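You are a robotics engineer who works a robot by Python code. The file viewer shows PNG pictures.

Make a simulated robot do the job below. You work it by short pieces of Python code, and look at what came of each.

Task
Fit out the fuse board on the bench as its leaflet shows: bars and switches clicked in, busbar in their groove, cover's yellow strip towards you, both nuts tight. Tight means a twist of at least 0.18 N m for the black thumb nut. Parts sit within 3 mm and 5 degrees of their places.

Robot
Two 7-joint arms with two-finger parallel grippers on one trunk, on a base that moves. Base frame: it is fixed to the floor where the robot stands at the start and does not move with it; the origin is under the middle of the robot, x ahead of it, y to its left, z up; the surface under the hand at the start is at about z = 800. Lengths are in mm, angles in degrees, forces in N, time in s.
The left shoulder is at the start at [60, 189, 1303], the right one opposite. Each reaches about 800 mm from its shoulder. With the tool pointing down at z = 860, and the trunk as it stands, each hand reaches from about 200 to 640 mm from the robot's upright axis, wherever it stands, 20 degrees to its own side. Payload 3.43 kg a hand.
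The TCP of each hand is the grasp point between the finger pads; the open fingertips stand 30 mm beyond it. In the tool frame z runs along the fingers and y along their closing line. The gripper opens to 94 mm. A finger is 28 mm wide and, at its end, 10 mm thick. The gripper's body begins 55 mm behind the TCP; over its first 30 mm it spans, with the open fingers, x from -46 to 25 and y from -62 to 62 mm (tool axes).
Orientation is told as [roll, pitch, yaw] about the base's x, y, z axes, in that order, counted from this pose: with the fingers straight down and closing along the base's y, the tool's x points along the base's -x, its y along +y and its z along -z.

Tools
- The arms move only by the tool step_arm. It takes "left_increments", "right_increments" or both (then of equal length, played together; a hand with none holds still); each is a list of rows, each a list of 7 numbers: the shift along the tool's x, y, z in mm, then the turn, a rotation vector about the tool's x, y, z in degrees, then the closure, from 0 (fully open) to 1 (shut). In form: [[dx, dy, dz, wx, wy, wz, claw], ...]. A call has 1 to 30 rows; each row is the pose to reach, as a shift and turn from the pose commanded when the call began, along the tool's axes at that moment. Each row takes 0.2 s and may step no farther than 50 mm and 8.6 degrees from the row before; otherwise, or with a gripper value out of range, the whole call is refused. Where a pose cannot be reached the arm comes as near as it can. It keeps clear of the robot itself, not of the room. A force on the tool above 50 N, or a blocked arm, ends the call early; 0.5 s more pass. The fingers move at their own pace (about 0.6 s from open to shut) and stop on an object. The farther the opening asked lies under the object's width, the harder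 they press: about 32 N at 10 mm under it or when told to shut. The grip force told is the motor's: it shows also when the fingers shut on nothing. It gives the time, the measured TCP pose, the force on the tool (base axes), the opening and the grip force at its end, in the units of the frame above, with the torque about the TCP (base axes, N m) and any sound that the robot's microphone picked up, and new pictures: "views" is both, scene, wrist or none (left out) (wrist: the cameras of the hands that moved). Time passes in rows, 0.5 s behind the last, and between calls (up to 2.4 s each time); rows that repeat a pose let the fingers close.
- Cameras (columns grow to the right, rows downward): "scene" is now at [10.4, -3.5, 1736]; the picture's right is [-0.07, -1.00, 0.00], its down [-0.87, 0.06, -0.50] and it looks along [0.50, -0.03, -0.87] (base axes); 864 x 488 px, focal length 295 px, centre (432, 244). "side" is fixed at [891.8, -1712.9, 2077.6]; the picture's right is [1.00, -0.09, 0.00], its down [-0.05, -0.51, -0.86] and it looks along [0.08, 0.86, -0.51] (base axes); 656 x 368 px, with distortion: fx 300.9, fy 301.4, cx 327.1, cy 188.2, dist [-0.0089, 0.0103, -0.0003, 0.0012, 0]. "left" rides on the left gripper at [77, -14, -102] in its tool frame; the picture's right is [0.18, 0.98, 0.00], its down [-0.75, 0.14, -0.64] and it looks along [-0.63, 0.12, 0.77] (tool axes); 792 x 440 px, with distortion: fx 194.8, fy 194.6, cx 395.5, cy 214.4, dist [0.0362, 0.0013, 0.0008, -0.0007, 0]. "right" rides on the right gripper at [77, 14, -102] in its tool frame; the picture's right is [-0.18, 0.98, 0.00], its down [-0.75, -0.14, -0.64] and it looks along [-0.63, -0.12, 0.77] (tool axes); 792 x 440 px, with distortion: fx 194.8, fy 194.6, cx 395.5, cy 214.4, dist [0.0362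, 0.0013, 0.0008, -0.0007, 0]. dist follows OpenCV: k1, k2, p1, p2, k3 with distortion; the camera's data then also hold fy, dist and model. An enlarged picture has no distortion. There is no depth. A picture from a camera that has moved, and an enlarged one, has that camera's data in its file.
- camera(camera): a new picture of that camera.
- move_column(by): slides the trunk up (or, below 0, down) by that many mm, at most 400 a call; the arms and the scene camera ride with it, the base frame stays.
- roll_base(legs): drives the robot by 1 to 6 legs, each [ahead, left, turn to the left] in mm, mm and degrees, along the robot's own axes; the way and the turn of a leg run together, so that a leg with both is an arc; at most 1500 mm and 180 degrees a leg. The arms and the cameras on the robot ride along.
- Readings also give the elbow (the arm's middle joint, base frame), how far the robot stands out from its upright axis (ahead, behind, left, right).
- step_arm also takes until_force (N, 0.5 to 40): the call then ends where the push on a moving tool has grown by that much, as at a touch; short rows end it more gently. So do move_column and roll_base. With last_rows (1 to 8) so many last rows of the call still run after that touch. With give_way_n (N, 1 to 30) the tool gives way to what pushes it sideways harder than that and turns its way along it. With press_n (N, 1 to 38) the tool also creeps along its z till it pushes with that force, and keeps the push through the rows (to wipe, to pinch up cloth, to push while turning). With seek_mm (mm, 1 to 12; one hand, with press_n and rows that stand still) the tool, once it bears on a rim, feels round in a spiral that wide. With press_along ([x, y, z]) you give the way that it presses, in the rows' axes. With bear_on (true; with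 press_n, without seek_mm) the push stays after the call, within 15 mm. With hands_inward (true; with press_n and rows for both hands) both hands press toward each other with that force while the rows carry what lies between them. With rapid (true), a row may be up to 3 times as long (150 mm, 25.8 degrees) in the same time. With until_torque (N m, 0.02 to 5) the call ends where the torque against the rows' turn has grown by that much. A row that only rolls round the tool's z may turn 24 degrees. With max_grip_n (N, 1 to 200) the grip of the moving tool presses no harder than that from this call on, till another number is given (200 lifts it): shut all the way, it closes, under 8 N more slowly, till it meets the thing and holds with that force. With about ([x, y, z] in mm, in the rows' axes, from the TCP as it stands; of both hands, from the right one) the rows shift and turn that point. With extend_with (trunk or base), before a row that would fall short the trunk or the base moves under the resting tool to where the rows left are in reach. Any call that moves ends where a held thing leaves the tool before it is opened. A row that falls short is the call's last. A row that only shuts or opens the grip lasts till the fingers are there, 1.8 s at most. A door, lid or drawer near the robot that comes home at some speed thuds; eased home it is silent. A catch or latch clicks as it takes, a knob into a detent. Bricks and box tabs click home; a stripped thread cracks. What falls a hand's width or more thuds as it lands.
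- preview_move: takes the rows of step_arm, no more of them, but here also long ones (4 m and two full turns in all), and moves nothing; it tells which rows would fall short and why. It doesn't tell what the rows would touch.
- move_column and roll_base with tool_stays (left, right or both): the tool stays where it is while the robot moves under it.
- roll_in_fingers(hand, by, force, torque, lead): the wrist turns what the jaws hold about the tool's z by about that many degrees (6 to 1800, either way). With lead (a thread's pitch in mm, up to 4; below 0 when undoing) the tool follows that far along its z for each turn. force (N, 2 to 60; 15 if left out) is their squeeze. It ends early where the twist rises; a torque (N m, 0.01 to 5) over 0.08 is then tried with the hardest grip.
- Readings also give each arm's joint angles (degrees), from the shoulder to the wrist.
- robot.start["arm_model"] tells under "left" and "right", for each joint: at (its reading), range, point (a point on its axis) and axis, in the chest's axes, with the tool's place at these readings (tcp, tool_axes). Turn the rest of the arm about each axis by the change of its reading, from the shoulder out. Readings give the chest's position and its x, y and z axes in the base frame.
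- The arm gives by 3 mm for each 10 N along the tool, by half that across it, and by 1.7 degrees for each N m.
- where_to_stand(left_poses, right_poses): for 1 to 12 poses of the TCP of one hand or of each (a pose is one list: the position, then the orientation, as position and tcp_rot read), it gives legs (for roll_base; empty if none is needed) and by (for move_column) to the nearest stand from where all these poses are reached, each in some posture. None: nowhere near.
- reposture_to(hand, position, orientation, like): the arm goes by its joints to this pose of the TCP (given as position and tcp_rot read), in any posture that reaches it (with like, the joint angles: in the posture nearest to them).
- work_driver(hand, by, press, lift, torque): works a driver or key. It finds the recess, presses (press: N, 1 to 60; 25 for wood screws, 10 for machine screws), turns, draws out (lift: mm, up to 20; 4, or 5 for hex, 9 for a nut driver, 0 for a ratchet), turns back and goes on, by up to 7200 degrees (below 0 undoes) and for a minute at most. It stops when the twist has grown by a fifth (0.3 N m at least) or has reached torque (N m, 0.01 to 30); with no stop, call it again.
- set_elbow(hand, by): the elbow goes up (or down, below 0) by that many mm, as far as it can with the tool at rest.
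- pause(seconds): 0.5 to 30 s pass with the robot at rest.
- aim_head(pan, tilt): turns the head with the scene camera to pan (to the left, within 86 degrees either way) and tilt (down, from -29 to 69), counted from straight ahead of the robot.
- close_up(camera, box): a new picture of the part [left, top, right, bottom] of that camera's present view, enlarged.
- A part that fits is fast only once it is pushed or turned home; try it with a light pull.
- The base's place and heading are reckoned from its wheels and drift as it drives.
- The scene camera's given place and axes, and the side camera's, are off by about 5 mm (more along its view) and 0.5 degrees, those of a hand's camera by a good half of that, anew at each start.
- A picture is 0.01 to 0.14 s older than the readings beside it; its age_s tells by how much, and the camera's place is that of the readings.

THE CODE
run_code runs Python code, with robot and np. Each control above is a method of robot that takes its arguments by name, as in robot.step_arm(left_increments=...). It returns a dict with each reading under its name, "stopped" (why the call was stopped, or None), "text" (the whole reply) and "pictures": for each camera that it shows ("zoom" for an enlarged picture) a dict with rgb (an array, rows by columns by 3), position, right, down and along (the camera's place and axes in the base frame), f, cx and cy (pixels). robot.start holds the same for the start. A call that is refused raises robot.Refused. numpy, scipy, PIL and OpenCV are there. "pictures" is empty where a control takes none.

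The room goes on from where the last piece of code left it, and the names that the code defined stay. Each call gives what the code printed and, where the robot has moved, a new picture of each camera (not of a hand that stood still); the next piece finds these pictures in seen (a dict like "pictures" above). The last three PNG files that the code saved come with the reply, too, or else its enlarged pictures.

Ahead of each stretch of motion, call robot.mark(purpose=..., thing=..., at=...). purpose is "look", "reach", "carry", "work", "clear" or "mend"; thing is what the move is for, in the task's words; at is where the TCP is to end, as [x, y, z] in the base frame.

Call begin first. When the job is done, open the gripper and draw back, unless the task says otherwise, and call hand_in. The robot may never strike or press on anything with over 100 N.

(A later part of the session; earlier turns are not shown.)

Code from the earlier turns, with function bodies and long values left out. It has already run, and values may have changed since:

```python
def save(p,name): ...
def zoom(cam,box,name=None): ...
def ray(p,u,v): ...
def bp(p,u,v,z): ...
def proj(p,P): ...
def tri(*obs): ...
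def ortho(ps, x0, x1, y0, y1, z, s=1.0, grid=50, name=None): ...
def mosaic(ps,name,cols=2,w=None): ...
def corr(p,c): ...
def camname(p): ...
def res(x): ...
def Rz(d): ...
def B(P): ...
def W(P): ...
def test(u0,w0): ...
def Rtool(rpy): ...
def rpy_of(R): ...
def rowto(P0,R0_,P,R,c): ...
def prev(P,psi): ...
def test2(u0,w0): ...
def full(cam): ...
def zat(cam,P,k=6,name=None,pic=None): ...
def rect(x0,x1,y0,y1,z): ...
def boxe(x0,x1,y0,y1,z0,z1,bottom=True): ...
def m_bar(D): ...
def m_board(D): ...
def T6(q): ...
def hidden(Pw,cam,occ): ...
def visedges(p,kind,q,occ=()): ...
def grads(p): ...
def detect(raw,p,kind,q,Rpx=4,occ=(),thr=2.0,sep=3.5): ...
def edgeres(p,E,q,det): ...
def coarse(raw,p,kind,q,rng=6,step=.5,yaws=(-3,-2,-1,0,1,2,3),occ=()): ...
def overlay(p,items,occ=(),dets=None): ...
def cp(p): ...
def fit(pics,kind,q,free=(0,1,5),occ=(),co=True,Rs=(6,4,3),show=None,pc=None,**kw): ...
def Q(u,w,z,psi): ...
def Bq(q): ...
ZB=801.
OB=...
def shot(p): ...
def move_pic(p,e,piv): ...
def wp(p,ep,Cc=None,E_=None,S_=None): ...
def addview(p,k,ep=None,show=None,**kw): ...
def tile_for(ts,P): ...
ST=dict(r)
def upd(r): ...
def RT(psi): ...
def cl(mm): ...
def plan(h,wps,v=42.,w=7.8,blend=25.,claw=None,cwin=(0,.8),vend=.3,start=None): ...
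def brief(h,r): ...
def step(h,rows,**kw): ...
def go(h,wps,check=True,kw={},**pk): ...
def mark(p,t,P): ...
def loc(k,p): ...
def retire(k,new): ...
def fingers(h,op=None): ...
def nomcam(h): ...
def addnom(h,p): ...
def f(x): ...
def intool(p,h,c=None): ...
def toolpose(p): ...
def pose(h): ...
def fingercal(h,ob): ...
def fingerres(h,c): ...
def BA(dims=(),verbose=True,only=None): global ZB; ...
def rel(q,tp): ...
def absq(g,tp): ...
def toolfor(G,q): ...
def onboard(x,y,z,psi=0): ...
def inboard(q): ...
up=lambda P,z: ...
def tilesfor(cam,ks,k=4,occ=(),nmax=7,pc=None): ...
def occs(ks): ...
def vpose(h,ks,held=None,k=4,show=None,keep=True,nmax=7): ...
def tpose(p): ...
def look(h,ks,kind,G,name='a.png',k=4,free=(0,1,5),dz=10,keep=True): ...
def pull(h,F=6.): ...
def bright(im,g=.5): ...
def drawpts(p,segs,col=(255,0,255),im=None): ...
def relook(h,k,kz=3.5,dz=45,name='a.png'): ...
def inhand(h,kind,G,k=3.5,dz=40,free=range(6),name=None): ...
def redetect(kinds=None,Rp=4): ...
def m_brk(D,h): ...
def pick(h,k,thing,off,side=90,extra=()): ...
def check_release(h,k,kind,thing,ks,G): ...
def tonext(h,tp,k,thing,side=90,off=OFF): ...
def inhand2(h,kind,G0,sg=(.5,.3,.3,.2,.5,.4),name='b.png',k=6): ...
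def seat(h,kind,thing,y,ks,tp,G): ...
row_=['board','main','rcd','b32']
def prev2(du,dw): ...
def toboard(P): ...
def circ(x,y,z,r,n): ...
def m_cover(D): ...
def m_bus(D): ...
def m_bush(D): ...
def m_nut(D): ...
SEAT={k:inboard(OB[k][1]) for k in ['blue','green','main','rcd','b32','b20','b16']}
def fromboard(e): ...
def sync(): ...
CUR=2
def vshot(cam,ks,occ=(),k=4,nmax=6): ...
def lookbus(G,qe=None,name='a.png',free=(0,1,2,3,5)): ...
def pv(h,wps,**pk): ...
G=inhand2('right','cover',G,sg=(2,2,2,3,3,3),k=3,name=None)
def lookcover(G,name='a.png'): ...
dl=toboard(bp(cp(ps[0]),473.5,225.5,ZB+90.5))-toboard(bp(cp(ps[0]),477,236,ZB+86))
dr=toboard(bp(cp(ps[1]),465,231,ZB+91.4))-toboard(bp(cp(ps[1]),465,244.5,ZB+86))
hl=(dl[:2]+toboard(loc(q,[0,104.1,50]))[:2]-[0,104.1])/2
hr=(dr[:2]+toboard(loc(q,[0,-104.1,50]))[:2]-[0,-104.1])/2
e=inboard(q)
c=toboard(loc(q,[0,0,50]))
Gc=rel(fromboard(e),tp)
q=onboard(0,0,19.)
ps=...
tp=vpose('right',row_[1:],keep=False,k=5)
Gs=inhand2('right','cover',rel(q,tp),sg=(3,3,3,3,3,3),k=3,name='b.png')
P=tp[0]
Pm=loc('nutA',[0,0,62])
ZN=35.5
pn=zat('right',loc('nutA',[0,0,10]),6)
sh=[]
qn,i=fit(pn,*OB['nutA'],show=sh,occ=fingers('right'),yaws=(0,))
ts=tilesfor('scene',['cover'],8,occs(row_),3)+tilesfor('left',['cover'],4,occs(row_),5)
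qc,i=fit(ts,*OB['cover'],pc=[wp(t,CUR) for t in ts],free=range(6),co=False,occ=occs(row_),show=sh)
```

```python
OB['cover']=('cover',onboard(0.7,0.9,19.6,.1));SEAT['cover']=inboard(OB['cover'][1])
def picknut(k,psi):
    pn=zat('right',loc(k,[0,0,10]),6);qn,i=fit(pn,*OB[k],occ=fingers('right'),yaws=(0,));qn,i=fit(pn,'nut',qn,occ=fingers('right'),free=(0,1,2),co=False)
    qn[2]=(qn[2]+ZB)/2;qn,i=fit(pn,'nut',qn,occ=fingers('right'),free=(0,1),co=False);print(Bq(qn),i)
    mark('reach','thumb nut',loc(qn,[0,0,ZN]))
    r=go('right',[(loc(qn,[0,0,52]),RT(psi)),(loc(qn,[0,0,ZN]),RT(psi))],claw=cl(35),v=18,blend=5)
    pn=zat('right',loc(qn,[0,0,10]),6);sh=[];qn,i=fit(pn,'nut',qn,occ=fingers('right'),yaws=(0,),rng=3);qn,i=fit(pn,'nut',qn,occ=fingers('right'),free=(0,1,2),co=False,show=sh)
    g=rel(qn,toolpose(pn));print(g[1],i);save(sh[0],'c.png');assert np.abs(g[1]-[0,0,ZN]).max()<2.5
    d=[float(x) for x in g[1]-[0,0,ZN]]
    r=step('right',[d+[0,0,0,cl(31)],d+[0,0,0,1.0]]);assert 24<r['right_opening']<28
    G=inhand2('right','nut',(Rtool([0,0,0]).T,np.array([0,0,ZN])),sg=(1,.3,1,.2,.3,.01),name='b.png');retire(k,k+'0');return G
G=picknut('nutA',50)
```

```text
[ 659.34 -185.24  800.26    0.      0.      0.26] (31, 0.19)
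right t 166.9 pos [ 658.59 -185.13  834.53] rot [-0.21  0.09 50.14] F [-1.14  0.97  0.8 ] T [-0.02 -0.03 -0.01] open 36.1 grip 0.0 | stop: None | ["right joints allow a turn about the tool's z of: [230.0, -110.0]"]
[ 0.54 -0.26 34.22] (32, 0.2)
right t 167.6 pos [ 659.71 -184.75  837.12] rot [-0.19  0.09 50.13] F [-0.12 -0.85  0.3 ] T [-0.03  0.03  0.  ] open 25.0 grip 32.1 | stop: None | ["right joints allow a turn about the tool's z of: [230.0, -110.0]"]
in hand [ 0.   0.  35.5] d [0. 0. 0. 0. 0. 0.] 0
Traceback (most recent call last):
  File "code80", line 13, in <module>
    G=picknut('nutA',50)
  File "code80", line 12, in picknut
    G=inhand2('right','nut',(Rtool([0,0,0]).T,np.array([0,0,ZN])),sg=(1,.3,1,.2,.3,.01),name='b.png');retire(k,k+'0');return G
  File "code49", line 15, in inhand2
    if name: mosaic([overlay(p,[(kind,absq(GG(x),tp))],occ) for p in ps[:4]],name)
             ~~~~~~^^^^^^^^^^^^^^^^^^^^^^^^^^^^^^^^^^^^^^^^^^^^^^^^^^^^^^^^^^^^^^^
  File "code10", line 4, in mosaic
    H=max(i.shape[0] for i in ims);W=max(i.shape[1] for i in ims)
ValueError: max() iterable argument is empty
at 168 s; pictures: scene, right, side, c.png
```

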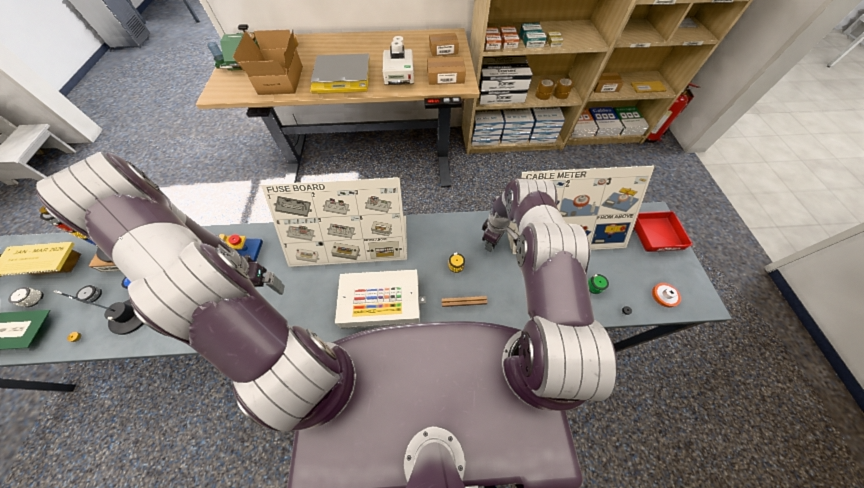

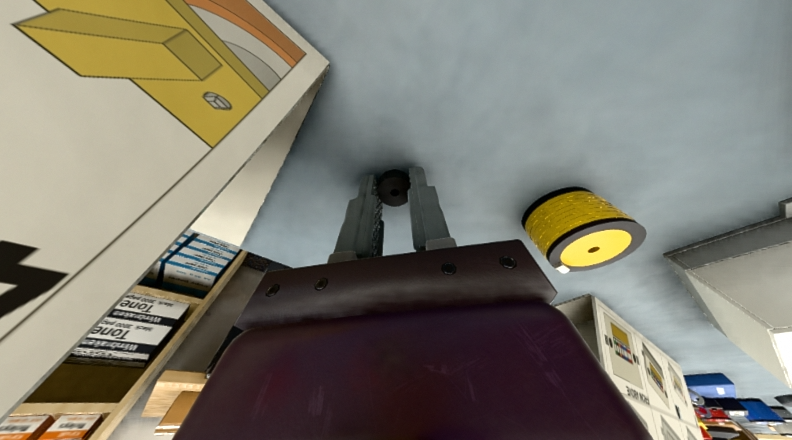

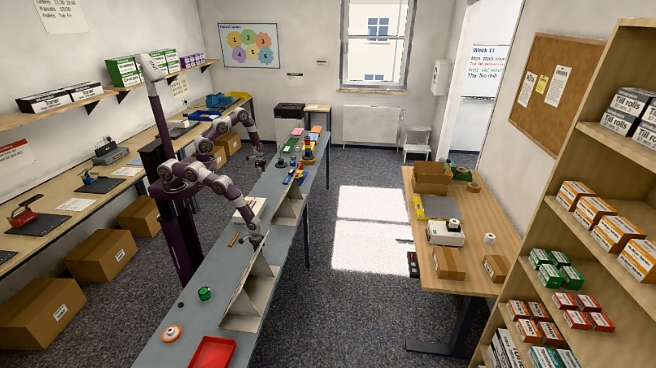

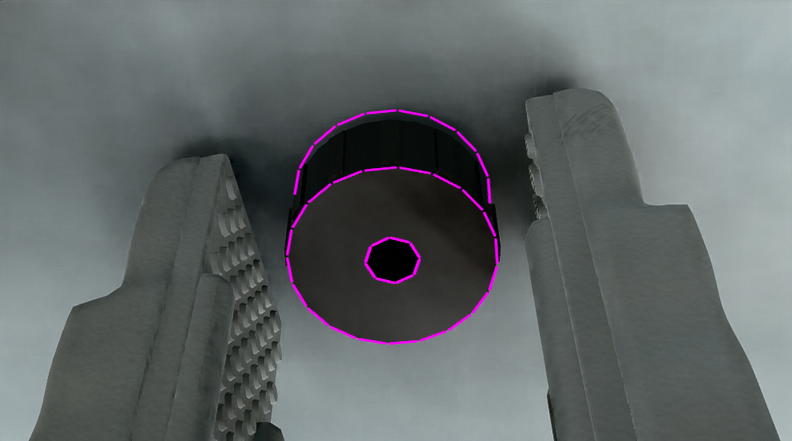

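```python
def nutinhand(G0,name='b.png'):
    tp=pose('right');pn=zat('right',loc(absq(G0,tp),[0,0,8]),6);sh=[]
    qn,i=fit(pn,'nut',absq(G0,tp),occ=fingers('right'),free=(0,1,2),co=False,show=sh,Rs=(10,5,3));g=rel(qn,tp);print('nut in hand',g[1],i);mosaic([bright(pn['rgb']),sh[0]],name);return g
Gn0=(Rtool([0,0,0]).T,np.array([0,0,ZN]))
G=nutinhand(Gn0);retire('nutA','nutA0')
def overstud(s,zb,psi):
    R=RT(psi);return loc('board',[0.15,s*104.15,zb])-R@G[1],R
P,Rl=pose('right');Pt,Rt=overstud(1,96,90)
mark('carry','thumb nut',overstud(1,84,90)[0])
r=go('right',[(up(P,890)+W([-8,8,0]),Rl),(up(P*.75+Pt*.25,950)+W([-10,0,0]),RT(58)),(up(Pt*.93+P*.07,958),Rt),(Pt,Rt)],blend=20);print(r['right_joint angles'])
top_=row_[1:]+['cover']
def looknut(G,s,name='a.png'):
    tp=vpose('right',top_,('nut',G),keep=False,k=4);qe=absq(G,tp);print('nut',inboard(qe))
    ps=[zat('right',loc('board',[0,s*104,82]),6),zat('left',loc('board',[0,s*104,85]),8),zat('side',loc('board',[0,s*104,85]),14),zat('scene',loc('board',[0,s*104,85]),14)]
    im=drawpts(wp(ps[0],CUR),[(loc('board',[0.15,s*104.15,70.3]),loc('board',[0.15,s*104.15,86]))],(0,255,0),overlay(wp(ps[0],CUR),[('nut',qe),OB['cover']],fingers('right')))
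    mosaic([im]+ps[1:],name);return tp,qe,ps
tp,q,ps=looknut(G,1)
```

```text
nut in hand [ 1.05 -0.04 35.  ] (26, 0.19)
right t 171.9 pos [476.83 316.86 931.26] rot [ 0.09  0.02 89.92] F [-0.19  0.37 -0.3 ] T [-0.02 -0.01  0.01] open 25.0 grip 32.0 | stop: None | ["right joints allow a turn about the tool's z of: [200.0, -140.0]"]
[-57.9, 78.3, 9.9, 50.5, 0.2, 41.0, -32.3]
vpose [ 0.02  1.73 -0.18  0.02  0.12  0.1 ] n 55 med 0.43
nut [  1.84 105.07  95.91   0.21   0.02  90.27]
at 172 s; pictures: scene, right, side, b.png, a.png
```

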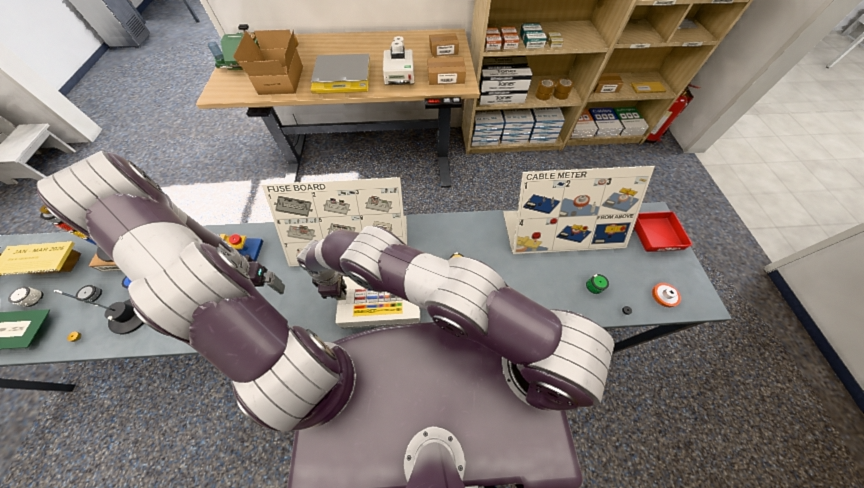

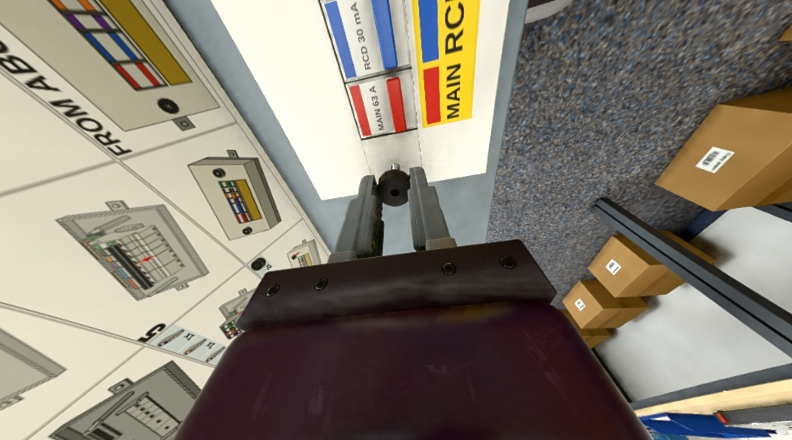

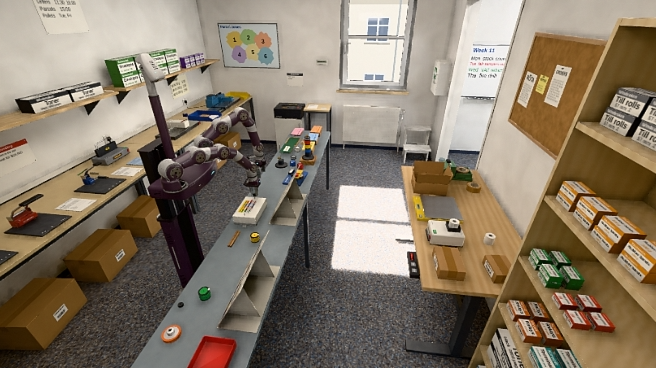

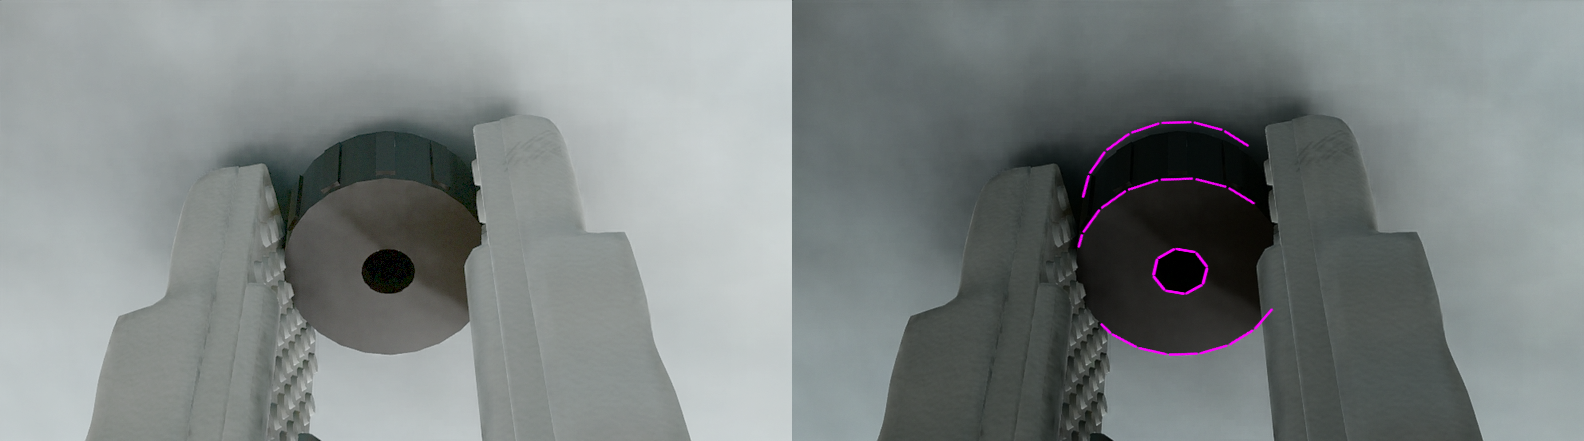

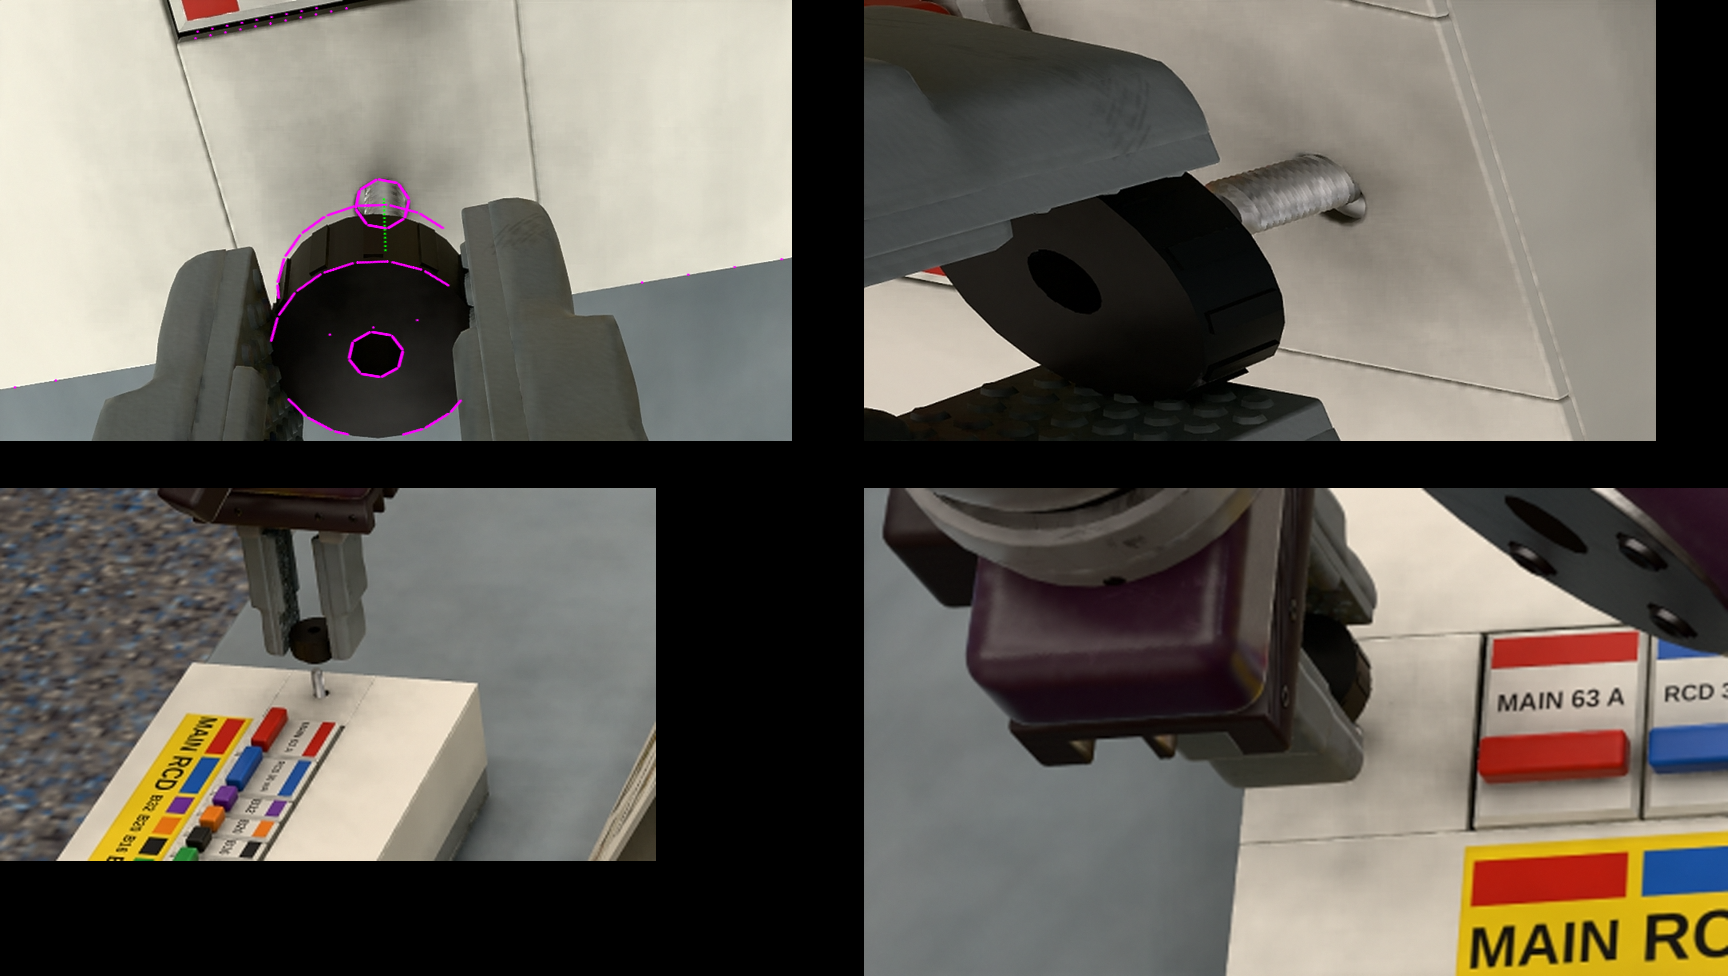

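```python
vshot('left',top_,fingers('right'))
a1=wp(ps[0],CUR);a2=wp(ps[1],CUR)
Xn,e=tri((a1,376,355),(a2,201,281));print('nut top',toboard(Xn),e,'in tool',tp[1].T@(Xn-tp[0]))
Xh,e=tri((a1,382,203),(a2,465,189));print('hole',toboard(Xh),e)
im=drawpts(a2,[(loc('board',[0.15+3*np.cos(t),104.15+3*np.sin(t),70.3]),loc('board',[0.15+3*np.cos(t),104.15+3*np.sin(t),85])) for t in (0.4,0.4+np.pi)],(0,255,0),overlay(a2,[('nut',q),OB['cover']],fingers('right')));save(bright(im,.7),'a.png')
print(toboard(pose('left')[0]))
```

```text
vshot left [ 0.47  0.24 -0.45 -0.06 -0.03  0.11] 52 0.43
nut top [  1.71 104.93 110.78] [0.1, 0.1] in tool [ 1.19  0.14 20.14]
hole [  0.57 104.8   70.33] [0.1, 0.1]
[ -6.06 304.66 198.35]
at 172 s; pictures: a.png
```

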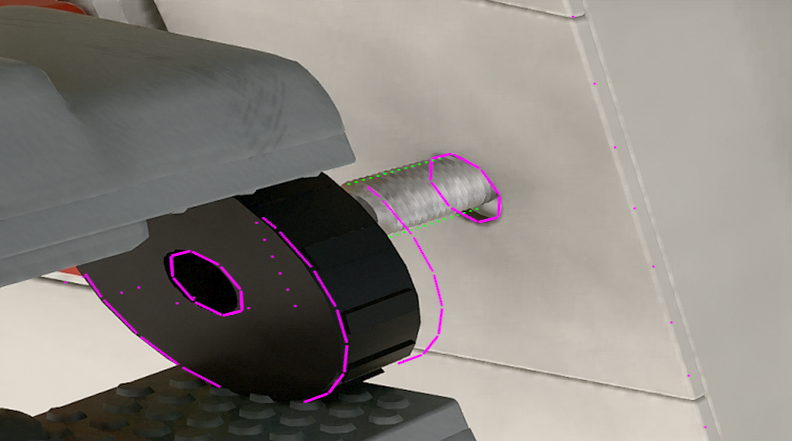

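```python
G=(G[0],np.array([1.12,0.05,35.]))
def overstud(s,zb,psi):
    R=RT(psi);return loc('board',[0.05,s*104.1,zb])-R@G[1],R
r=go('right',[overstud(1,90,90),overstud(1,79,90)],start=tp,v=2,blend=.7,vend=1,kw=dict(until_force=3))
tp,q,ps=looknut(G,1)
```

```text
right t 174.0 pos [474.16 316.73 923.28] rot [ 0.01 -0.06 89.84] F [ 0.49 -0.81  0.6 ] T [-0.    0.02  0.03] open 25.0 grip 31.8 | stop: stopped in row 8 (right hand): the force on the tool changed by as much as was asked; the commanded pose now lies on the row's line, as far along as the tool got | ["right joints allow a turn about the tool's z of: [200.0, -140.0]", "stopped in row 8 (right hand): the force on the tool changed by as much as was asked; the commanded pose now lies on the row's line, as far along as the tool got"]
vpose [ 1.48  1.41 -1.13 -0.01  0.15  0.19] n 54 med 0.54
nut [  0.43 104.86  86.93   0.16  -0.02  90.28]
at 174 s; pictures: scene, right, side, a.png
```

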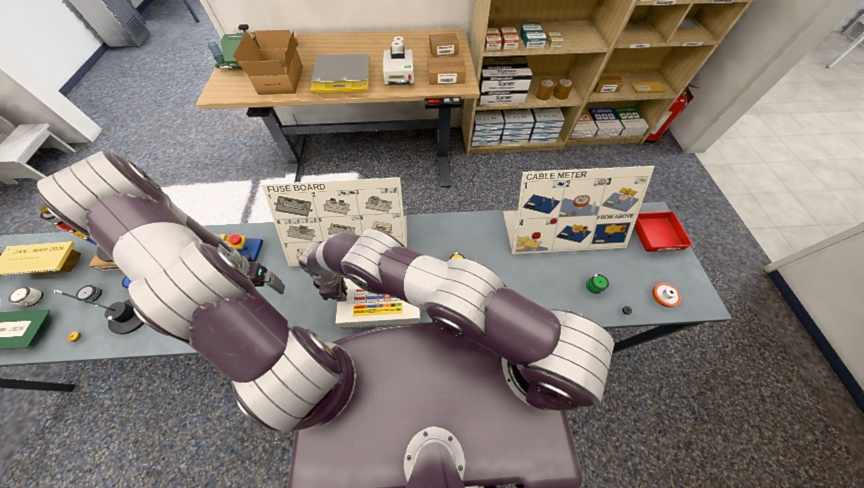

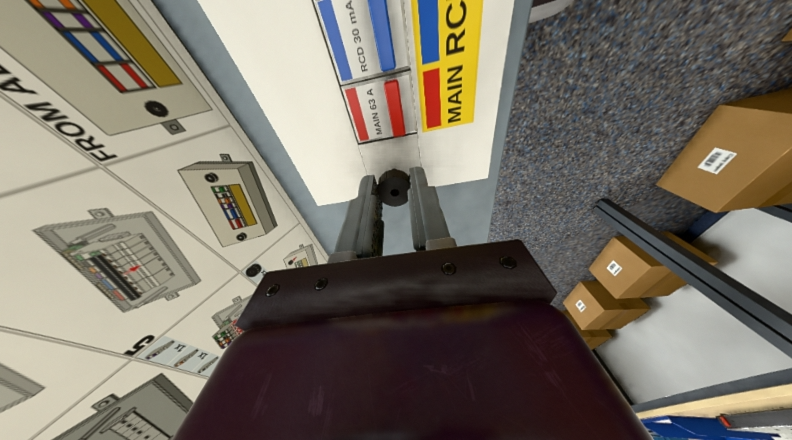

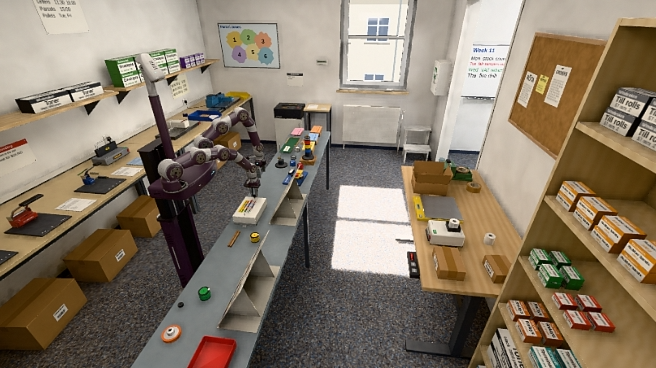

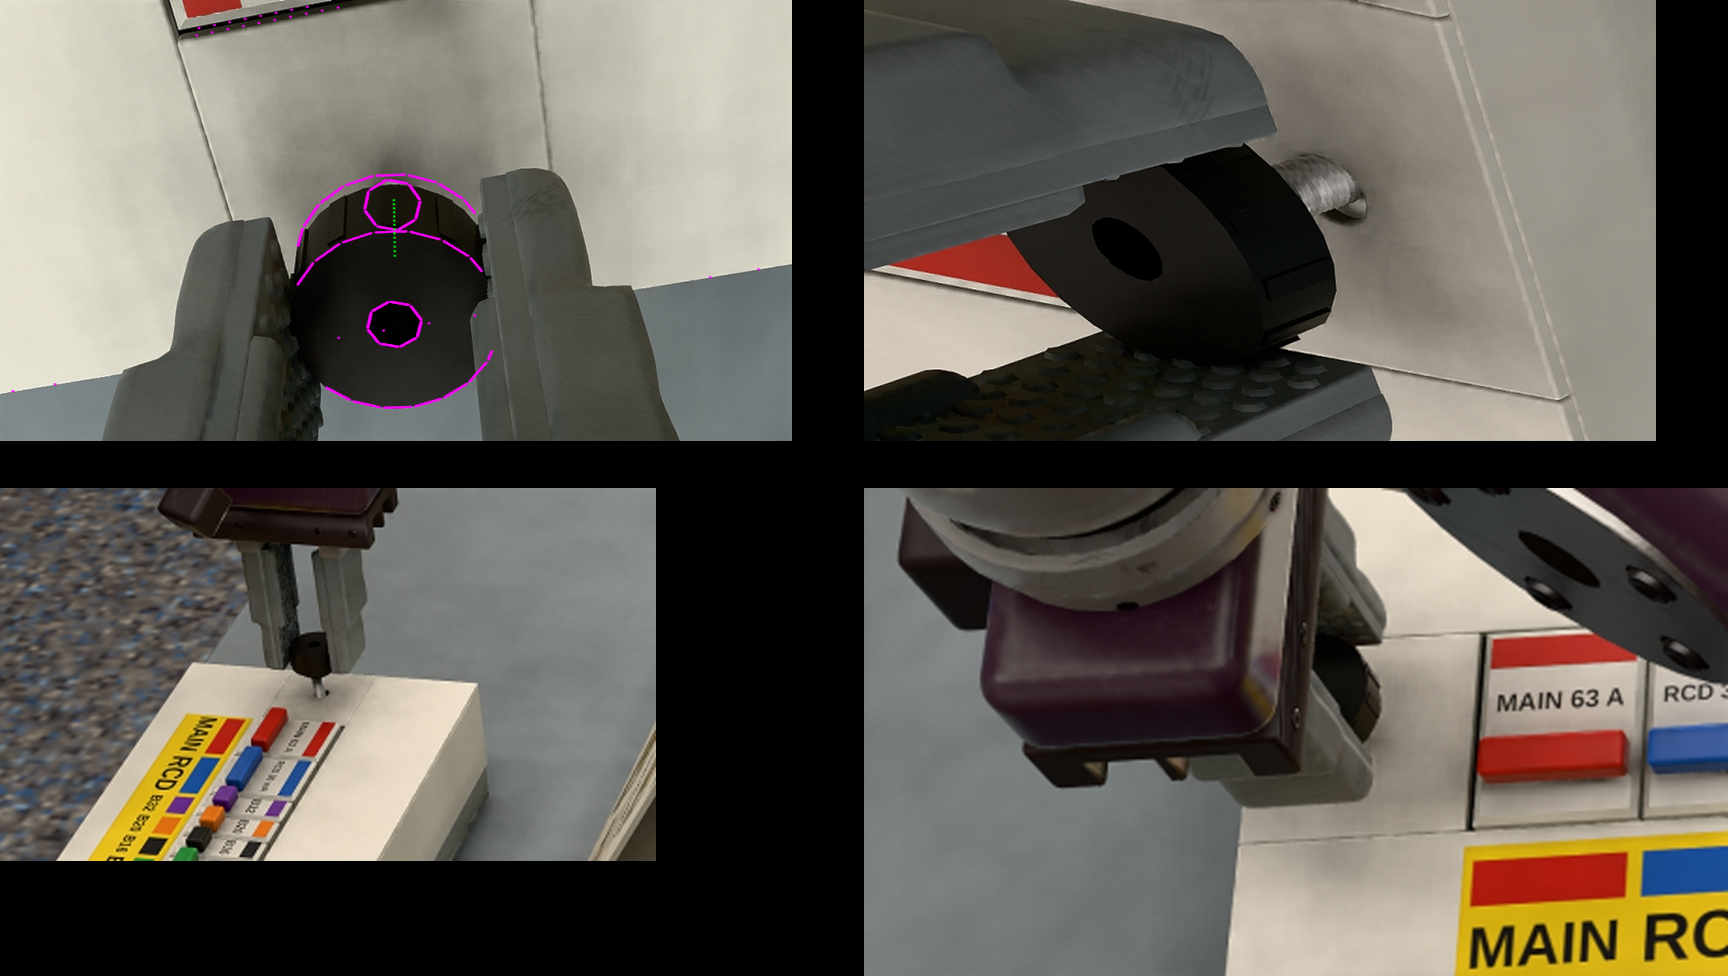

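```python
import inspect
tp,q,ps=looknut(G,1)
print(ST['text'])
```

```text
vpose [ 1.46  1.5  -1.04 -0.05  0.14  0.2 ] n 54 med 0.45
nut [  0.4  104.86  86.97   0.14   0.01  90.29]
time_s: 174.0
left_position: [572.6, 400.7, 998.3]
left_tcp_rot: [0.1, -0.2, -12.5]
left_force: [-0.3, -1.0, -0.3]
left_torque: [0.01, -0.01, 0.02]
left_opening: 93.9
left_gripper_force: 0.1
left_joint angles: [44.3, 53.5, 5.8, 107.8, 0.2, 12.6, -44.3]
left_elbow: [490.3, 351.1, 1464.5]
right_position: [533.0, 206.2, 922.8]
right_tcp_rot: [0.1, -0.1, 77.1]
right_force: [0.3, -0.9, 0.6]
right_torque: [0.0, 0.02, 0.03]
right_opening: 25.0
right_gripper_force: 31.8
right_joint angles: [-58.0, 80.0, 9.6, 49.2, 0.2, 41.0, -32.2]
right_elbow: [387.8, 58.1, 1309.7]
right joints allow a turn about the tool's z of: [200.0, -140.0]
trunk travel left (down, up): [-889.0, 101.0]
robot x, y, heading: [146.6, 31.1, -13.0]
stands out: [389.0, 246.0, 516.0, 276.0]
chest position: [150.4, 34.6, 1315.6]
chest axes: [[0.9751, -0.2218, -0.0013], [0.2218, 0.9751, -0.0023], [0.0018, 0.0019, 1.0]]
head pan, tilt: [-3.7, 60.2]
stopped in row 8 (right hand): the force on the tool changed by as much as was asked; the commanded pose now lies on the row's line, as far along as the tool got
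at 174 s; pictures: a.png
```

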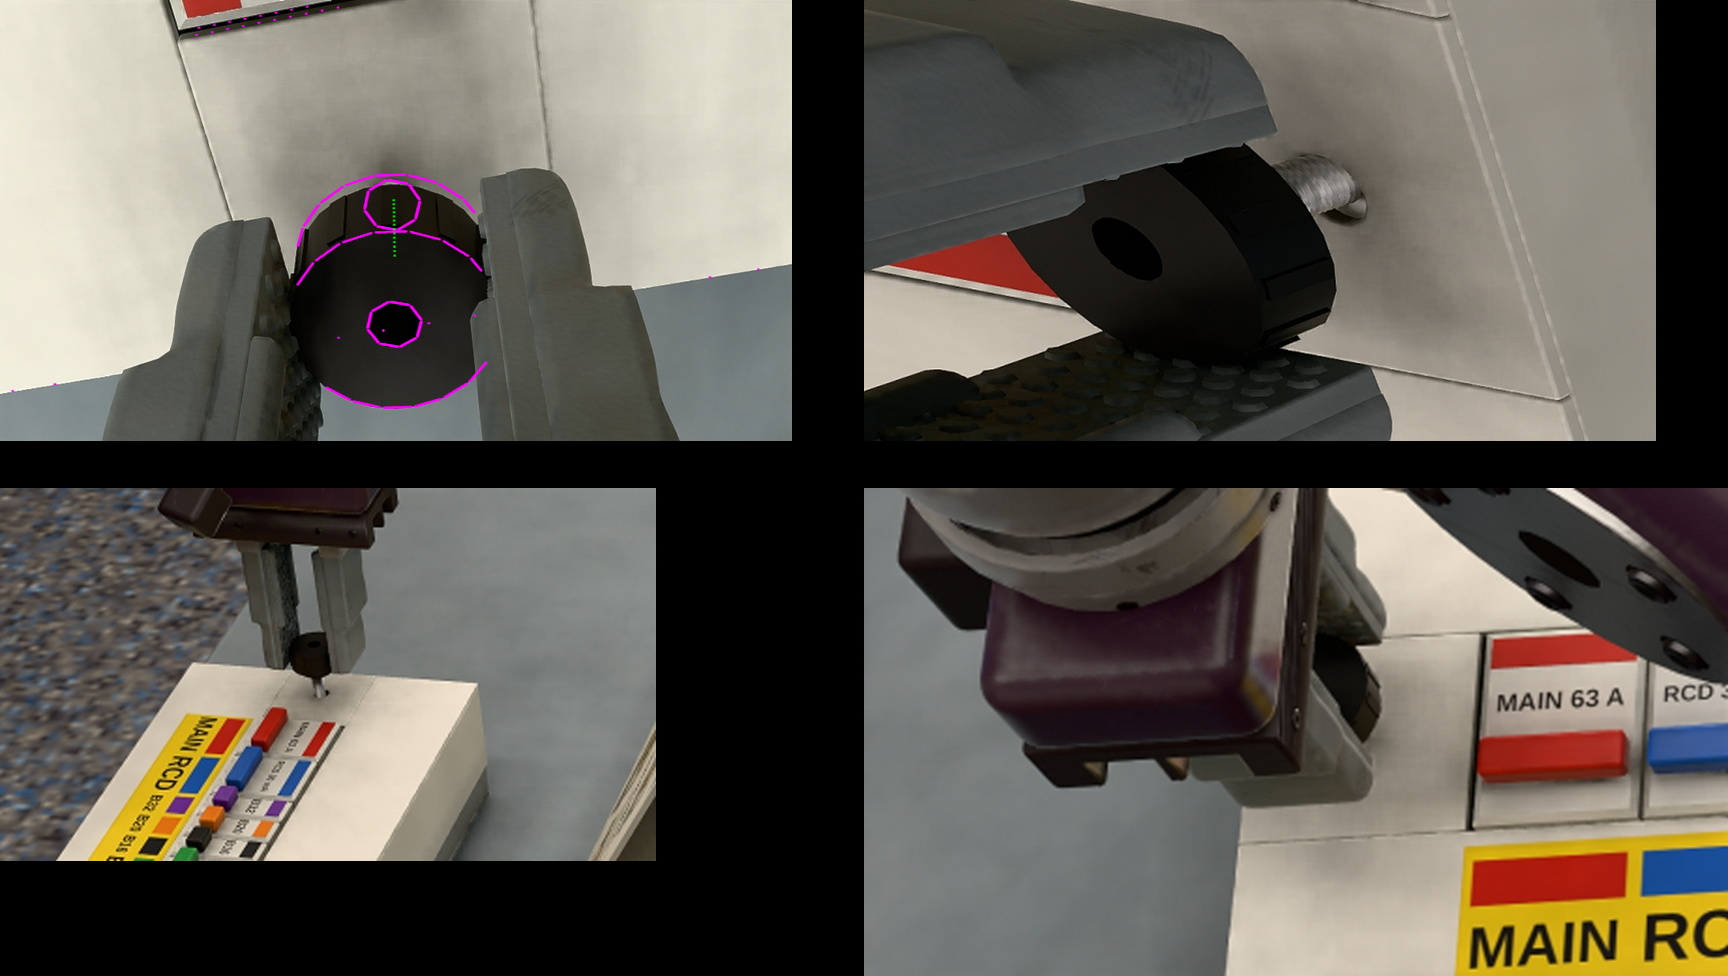

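```python
P,R=overstud(1,85,90)
mark('work','thumb nut',P)
r=step('right',[[0.4,0.2,0,0,0,0,1.0],[0.75,0.35,0,0,0,0,1.0],[0.75,0.35,0,0,0,0,1.0]],press_n=5)
print(r['text'])
tp,q,ps=looknut(G,1)
g=nutinhand(G)
```

```text
right t 174.8 pos [474.57 317.23 918.59] rot [ 0.07 -0.08 89.91] F [ 0.21  0.46 -0.1 ] T [ 0.01 -0.03  0.02] open 25.0 grip 32.2 | stop: None | ["right joints allow a turn about the tool's z of: [200.0, -140.0]"]
time_s: 174.8
left_position: [572.6, 400.7, 998.4]
left_tcp_rot: [0.1, -0.2, -12.5]
left_force: [-1.1, 0.2, -1.0]
left_torque: [0.0, -0.01, 0.0]
left_opening: 93.9
left_gripper_force: 0.1
left_joint angles: [44.3, 53.5, 5.9, 107.8, 0.2, 12.5, -44.3]
left_elbow: [490.3, 351.1, 1464.5]
right_position: [531.7, 205.1, 917.1]
right_tcp_rot: [0.1, -0.1, 77.1]
right_force: [0.3, 0.4, -0.1]
right_torque: [0.0, -0.03, 0.02]
right_opening: 25.0
right_gripper_force: 32.2
right_joint angles: [-58.0, 80.7, 9.7, 48.8, 0.2, 40.6, -32.2]
right_elbow: [388.9, 57.4, 1309.1]
right joints allow a turn about the tool's z of: [200.0, -140.0]
trunk travel left (down, up): [-889.0, 101.0]
robot x, y, heading: [146.6, 31.1, -13.0]
stands out: [388.0, 246.0, 516.0, 276.0]
chest position: [150.6, 34.8, 1315.6]
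chest axes: [[0.9751, -0.2218, -0.0014], [0.2218, 0.9751, -0.0024], [0.0019, 0.002, 1.0]]
head pan, tilt: [-3.7, 60.2]
vpose [ 0.22  0.25 -1.05 -0.06  0.08  0.13] n 49 med 0.26
nut [  0.11 103.86  82.3    0.14  -0.01  90.28]
nut in hand [ 0.91 -0.05 35.25] (21, 0.17)
at 175 s; pictures: scene, right, side, a.png, b.png
```

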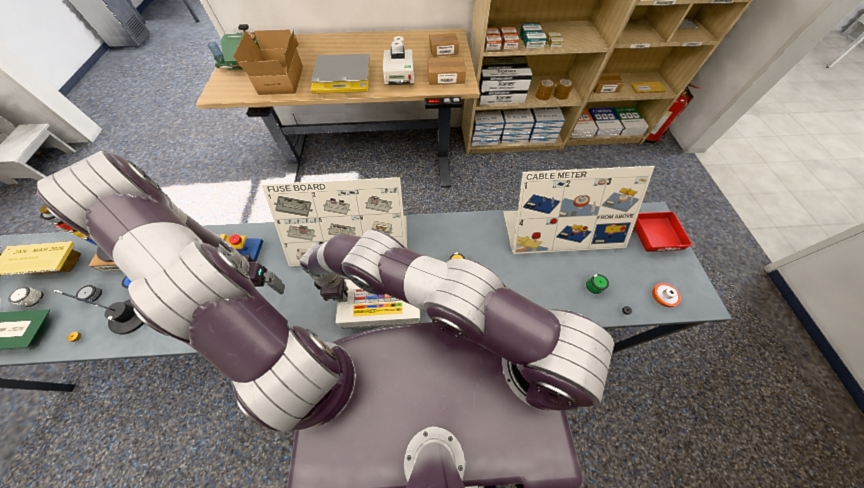

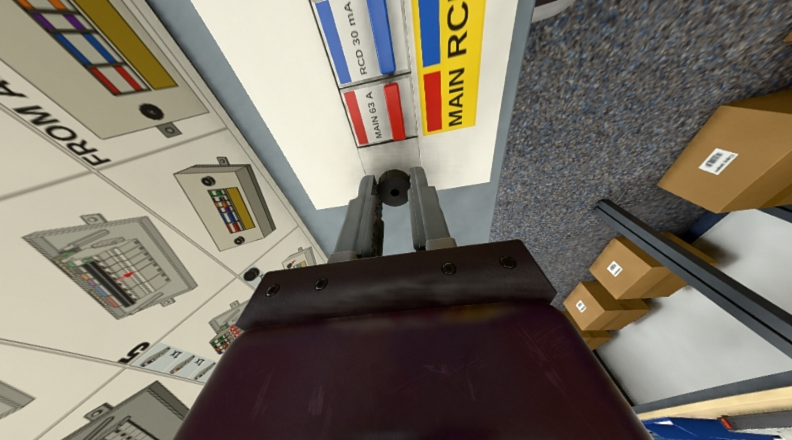

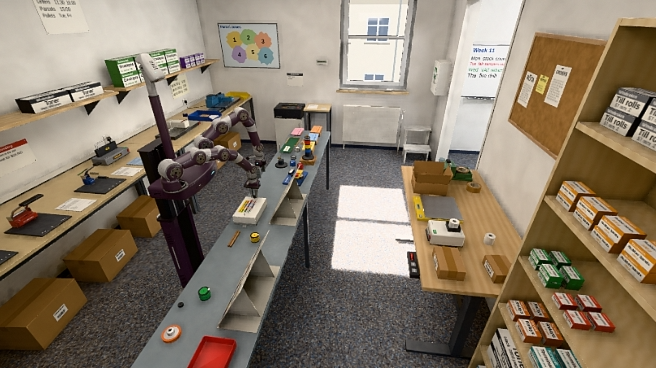

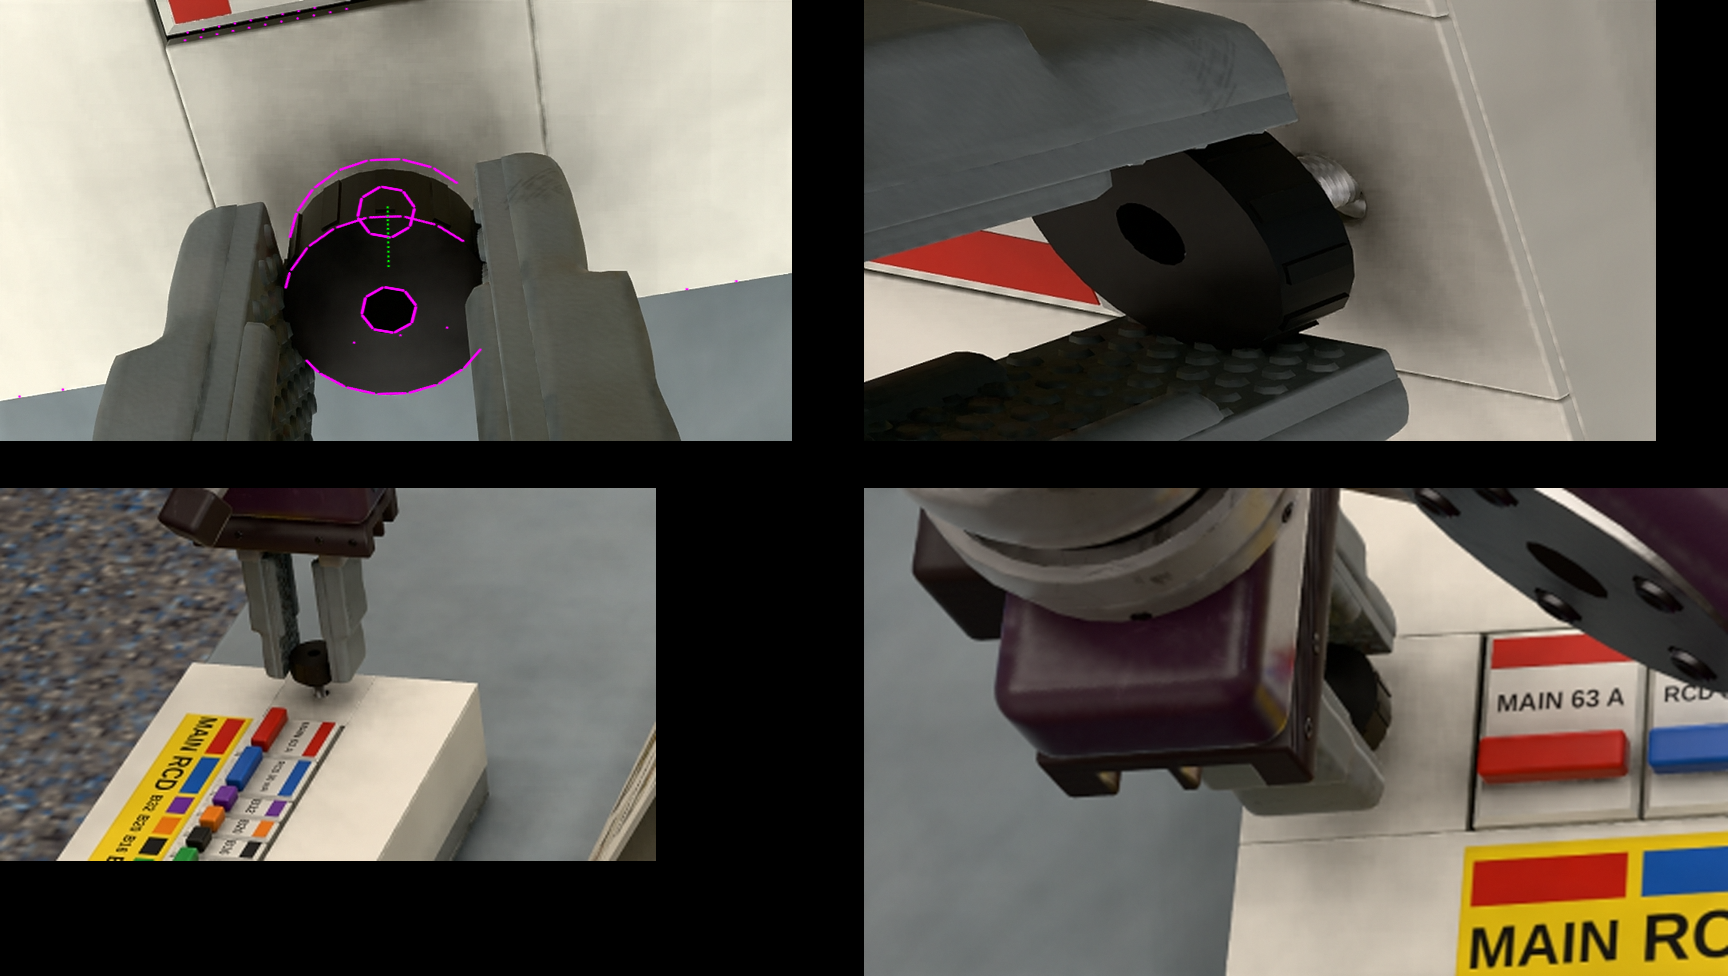

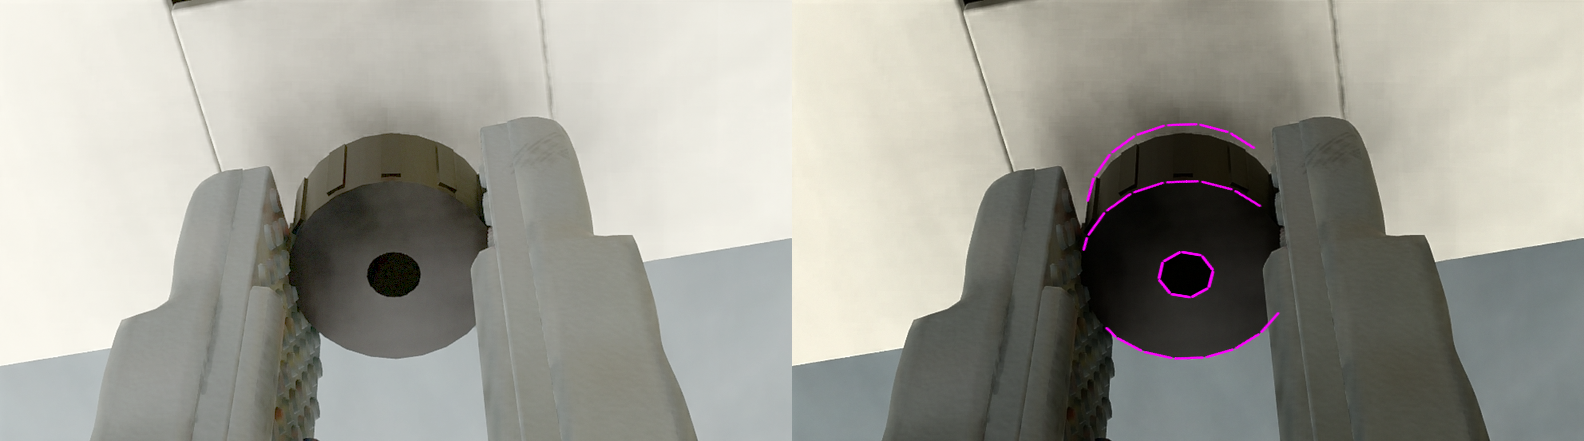

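```python
P,R=overstud(1,76,90)
mark('work','thumb nut',P)
r=step('right',[[0,0,float(z),0,0,0,1.0] for z in np.arange(1.5,12.1,1.5)],until_force=3)
tp,q,ps=looknut(G,1)
g=nutinhand(G)
```

```text
right t 176.5 pos [474.2  315.75 912.31] rot [-0.02 -0.08 89.87] F [ 0.12 -0.08 -0.4 ] T [-0.02 -0.04  0.03] open 25.0 grip 32.0 | stop: stopped in row 6 (right hand): the force on the tool changed by as much as was asked; the commanded pose now lies on the row's line, as far along as the tool got | ["right joints allow a turn about the tool's z of: [200.0, -140.0]", "stopped in row 6 (right hand): the force on the tool changed by as much as was asked; the commanded pose now lies on the row's line, as far along as the tool got"]
vpose [ 0.3   0.1  -0.72  0.05  0.05  0.17] n 40 med 0.42
nut [ -0.15 102.52  76.49   0.04  -0.11  90.29]
nut in hand [ 0.75 -0.05 35.57] (18, 0.19)
at 176 s; pictures: scene, right, side, a.png, b.png
```

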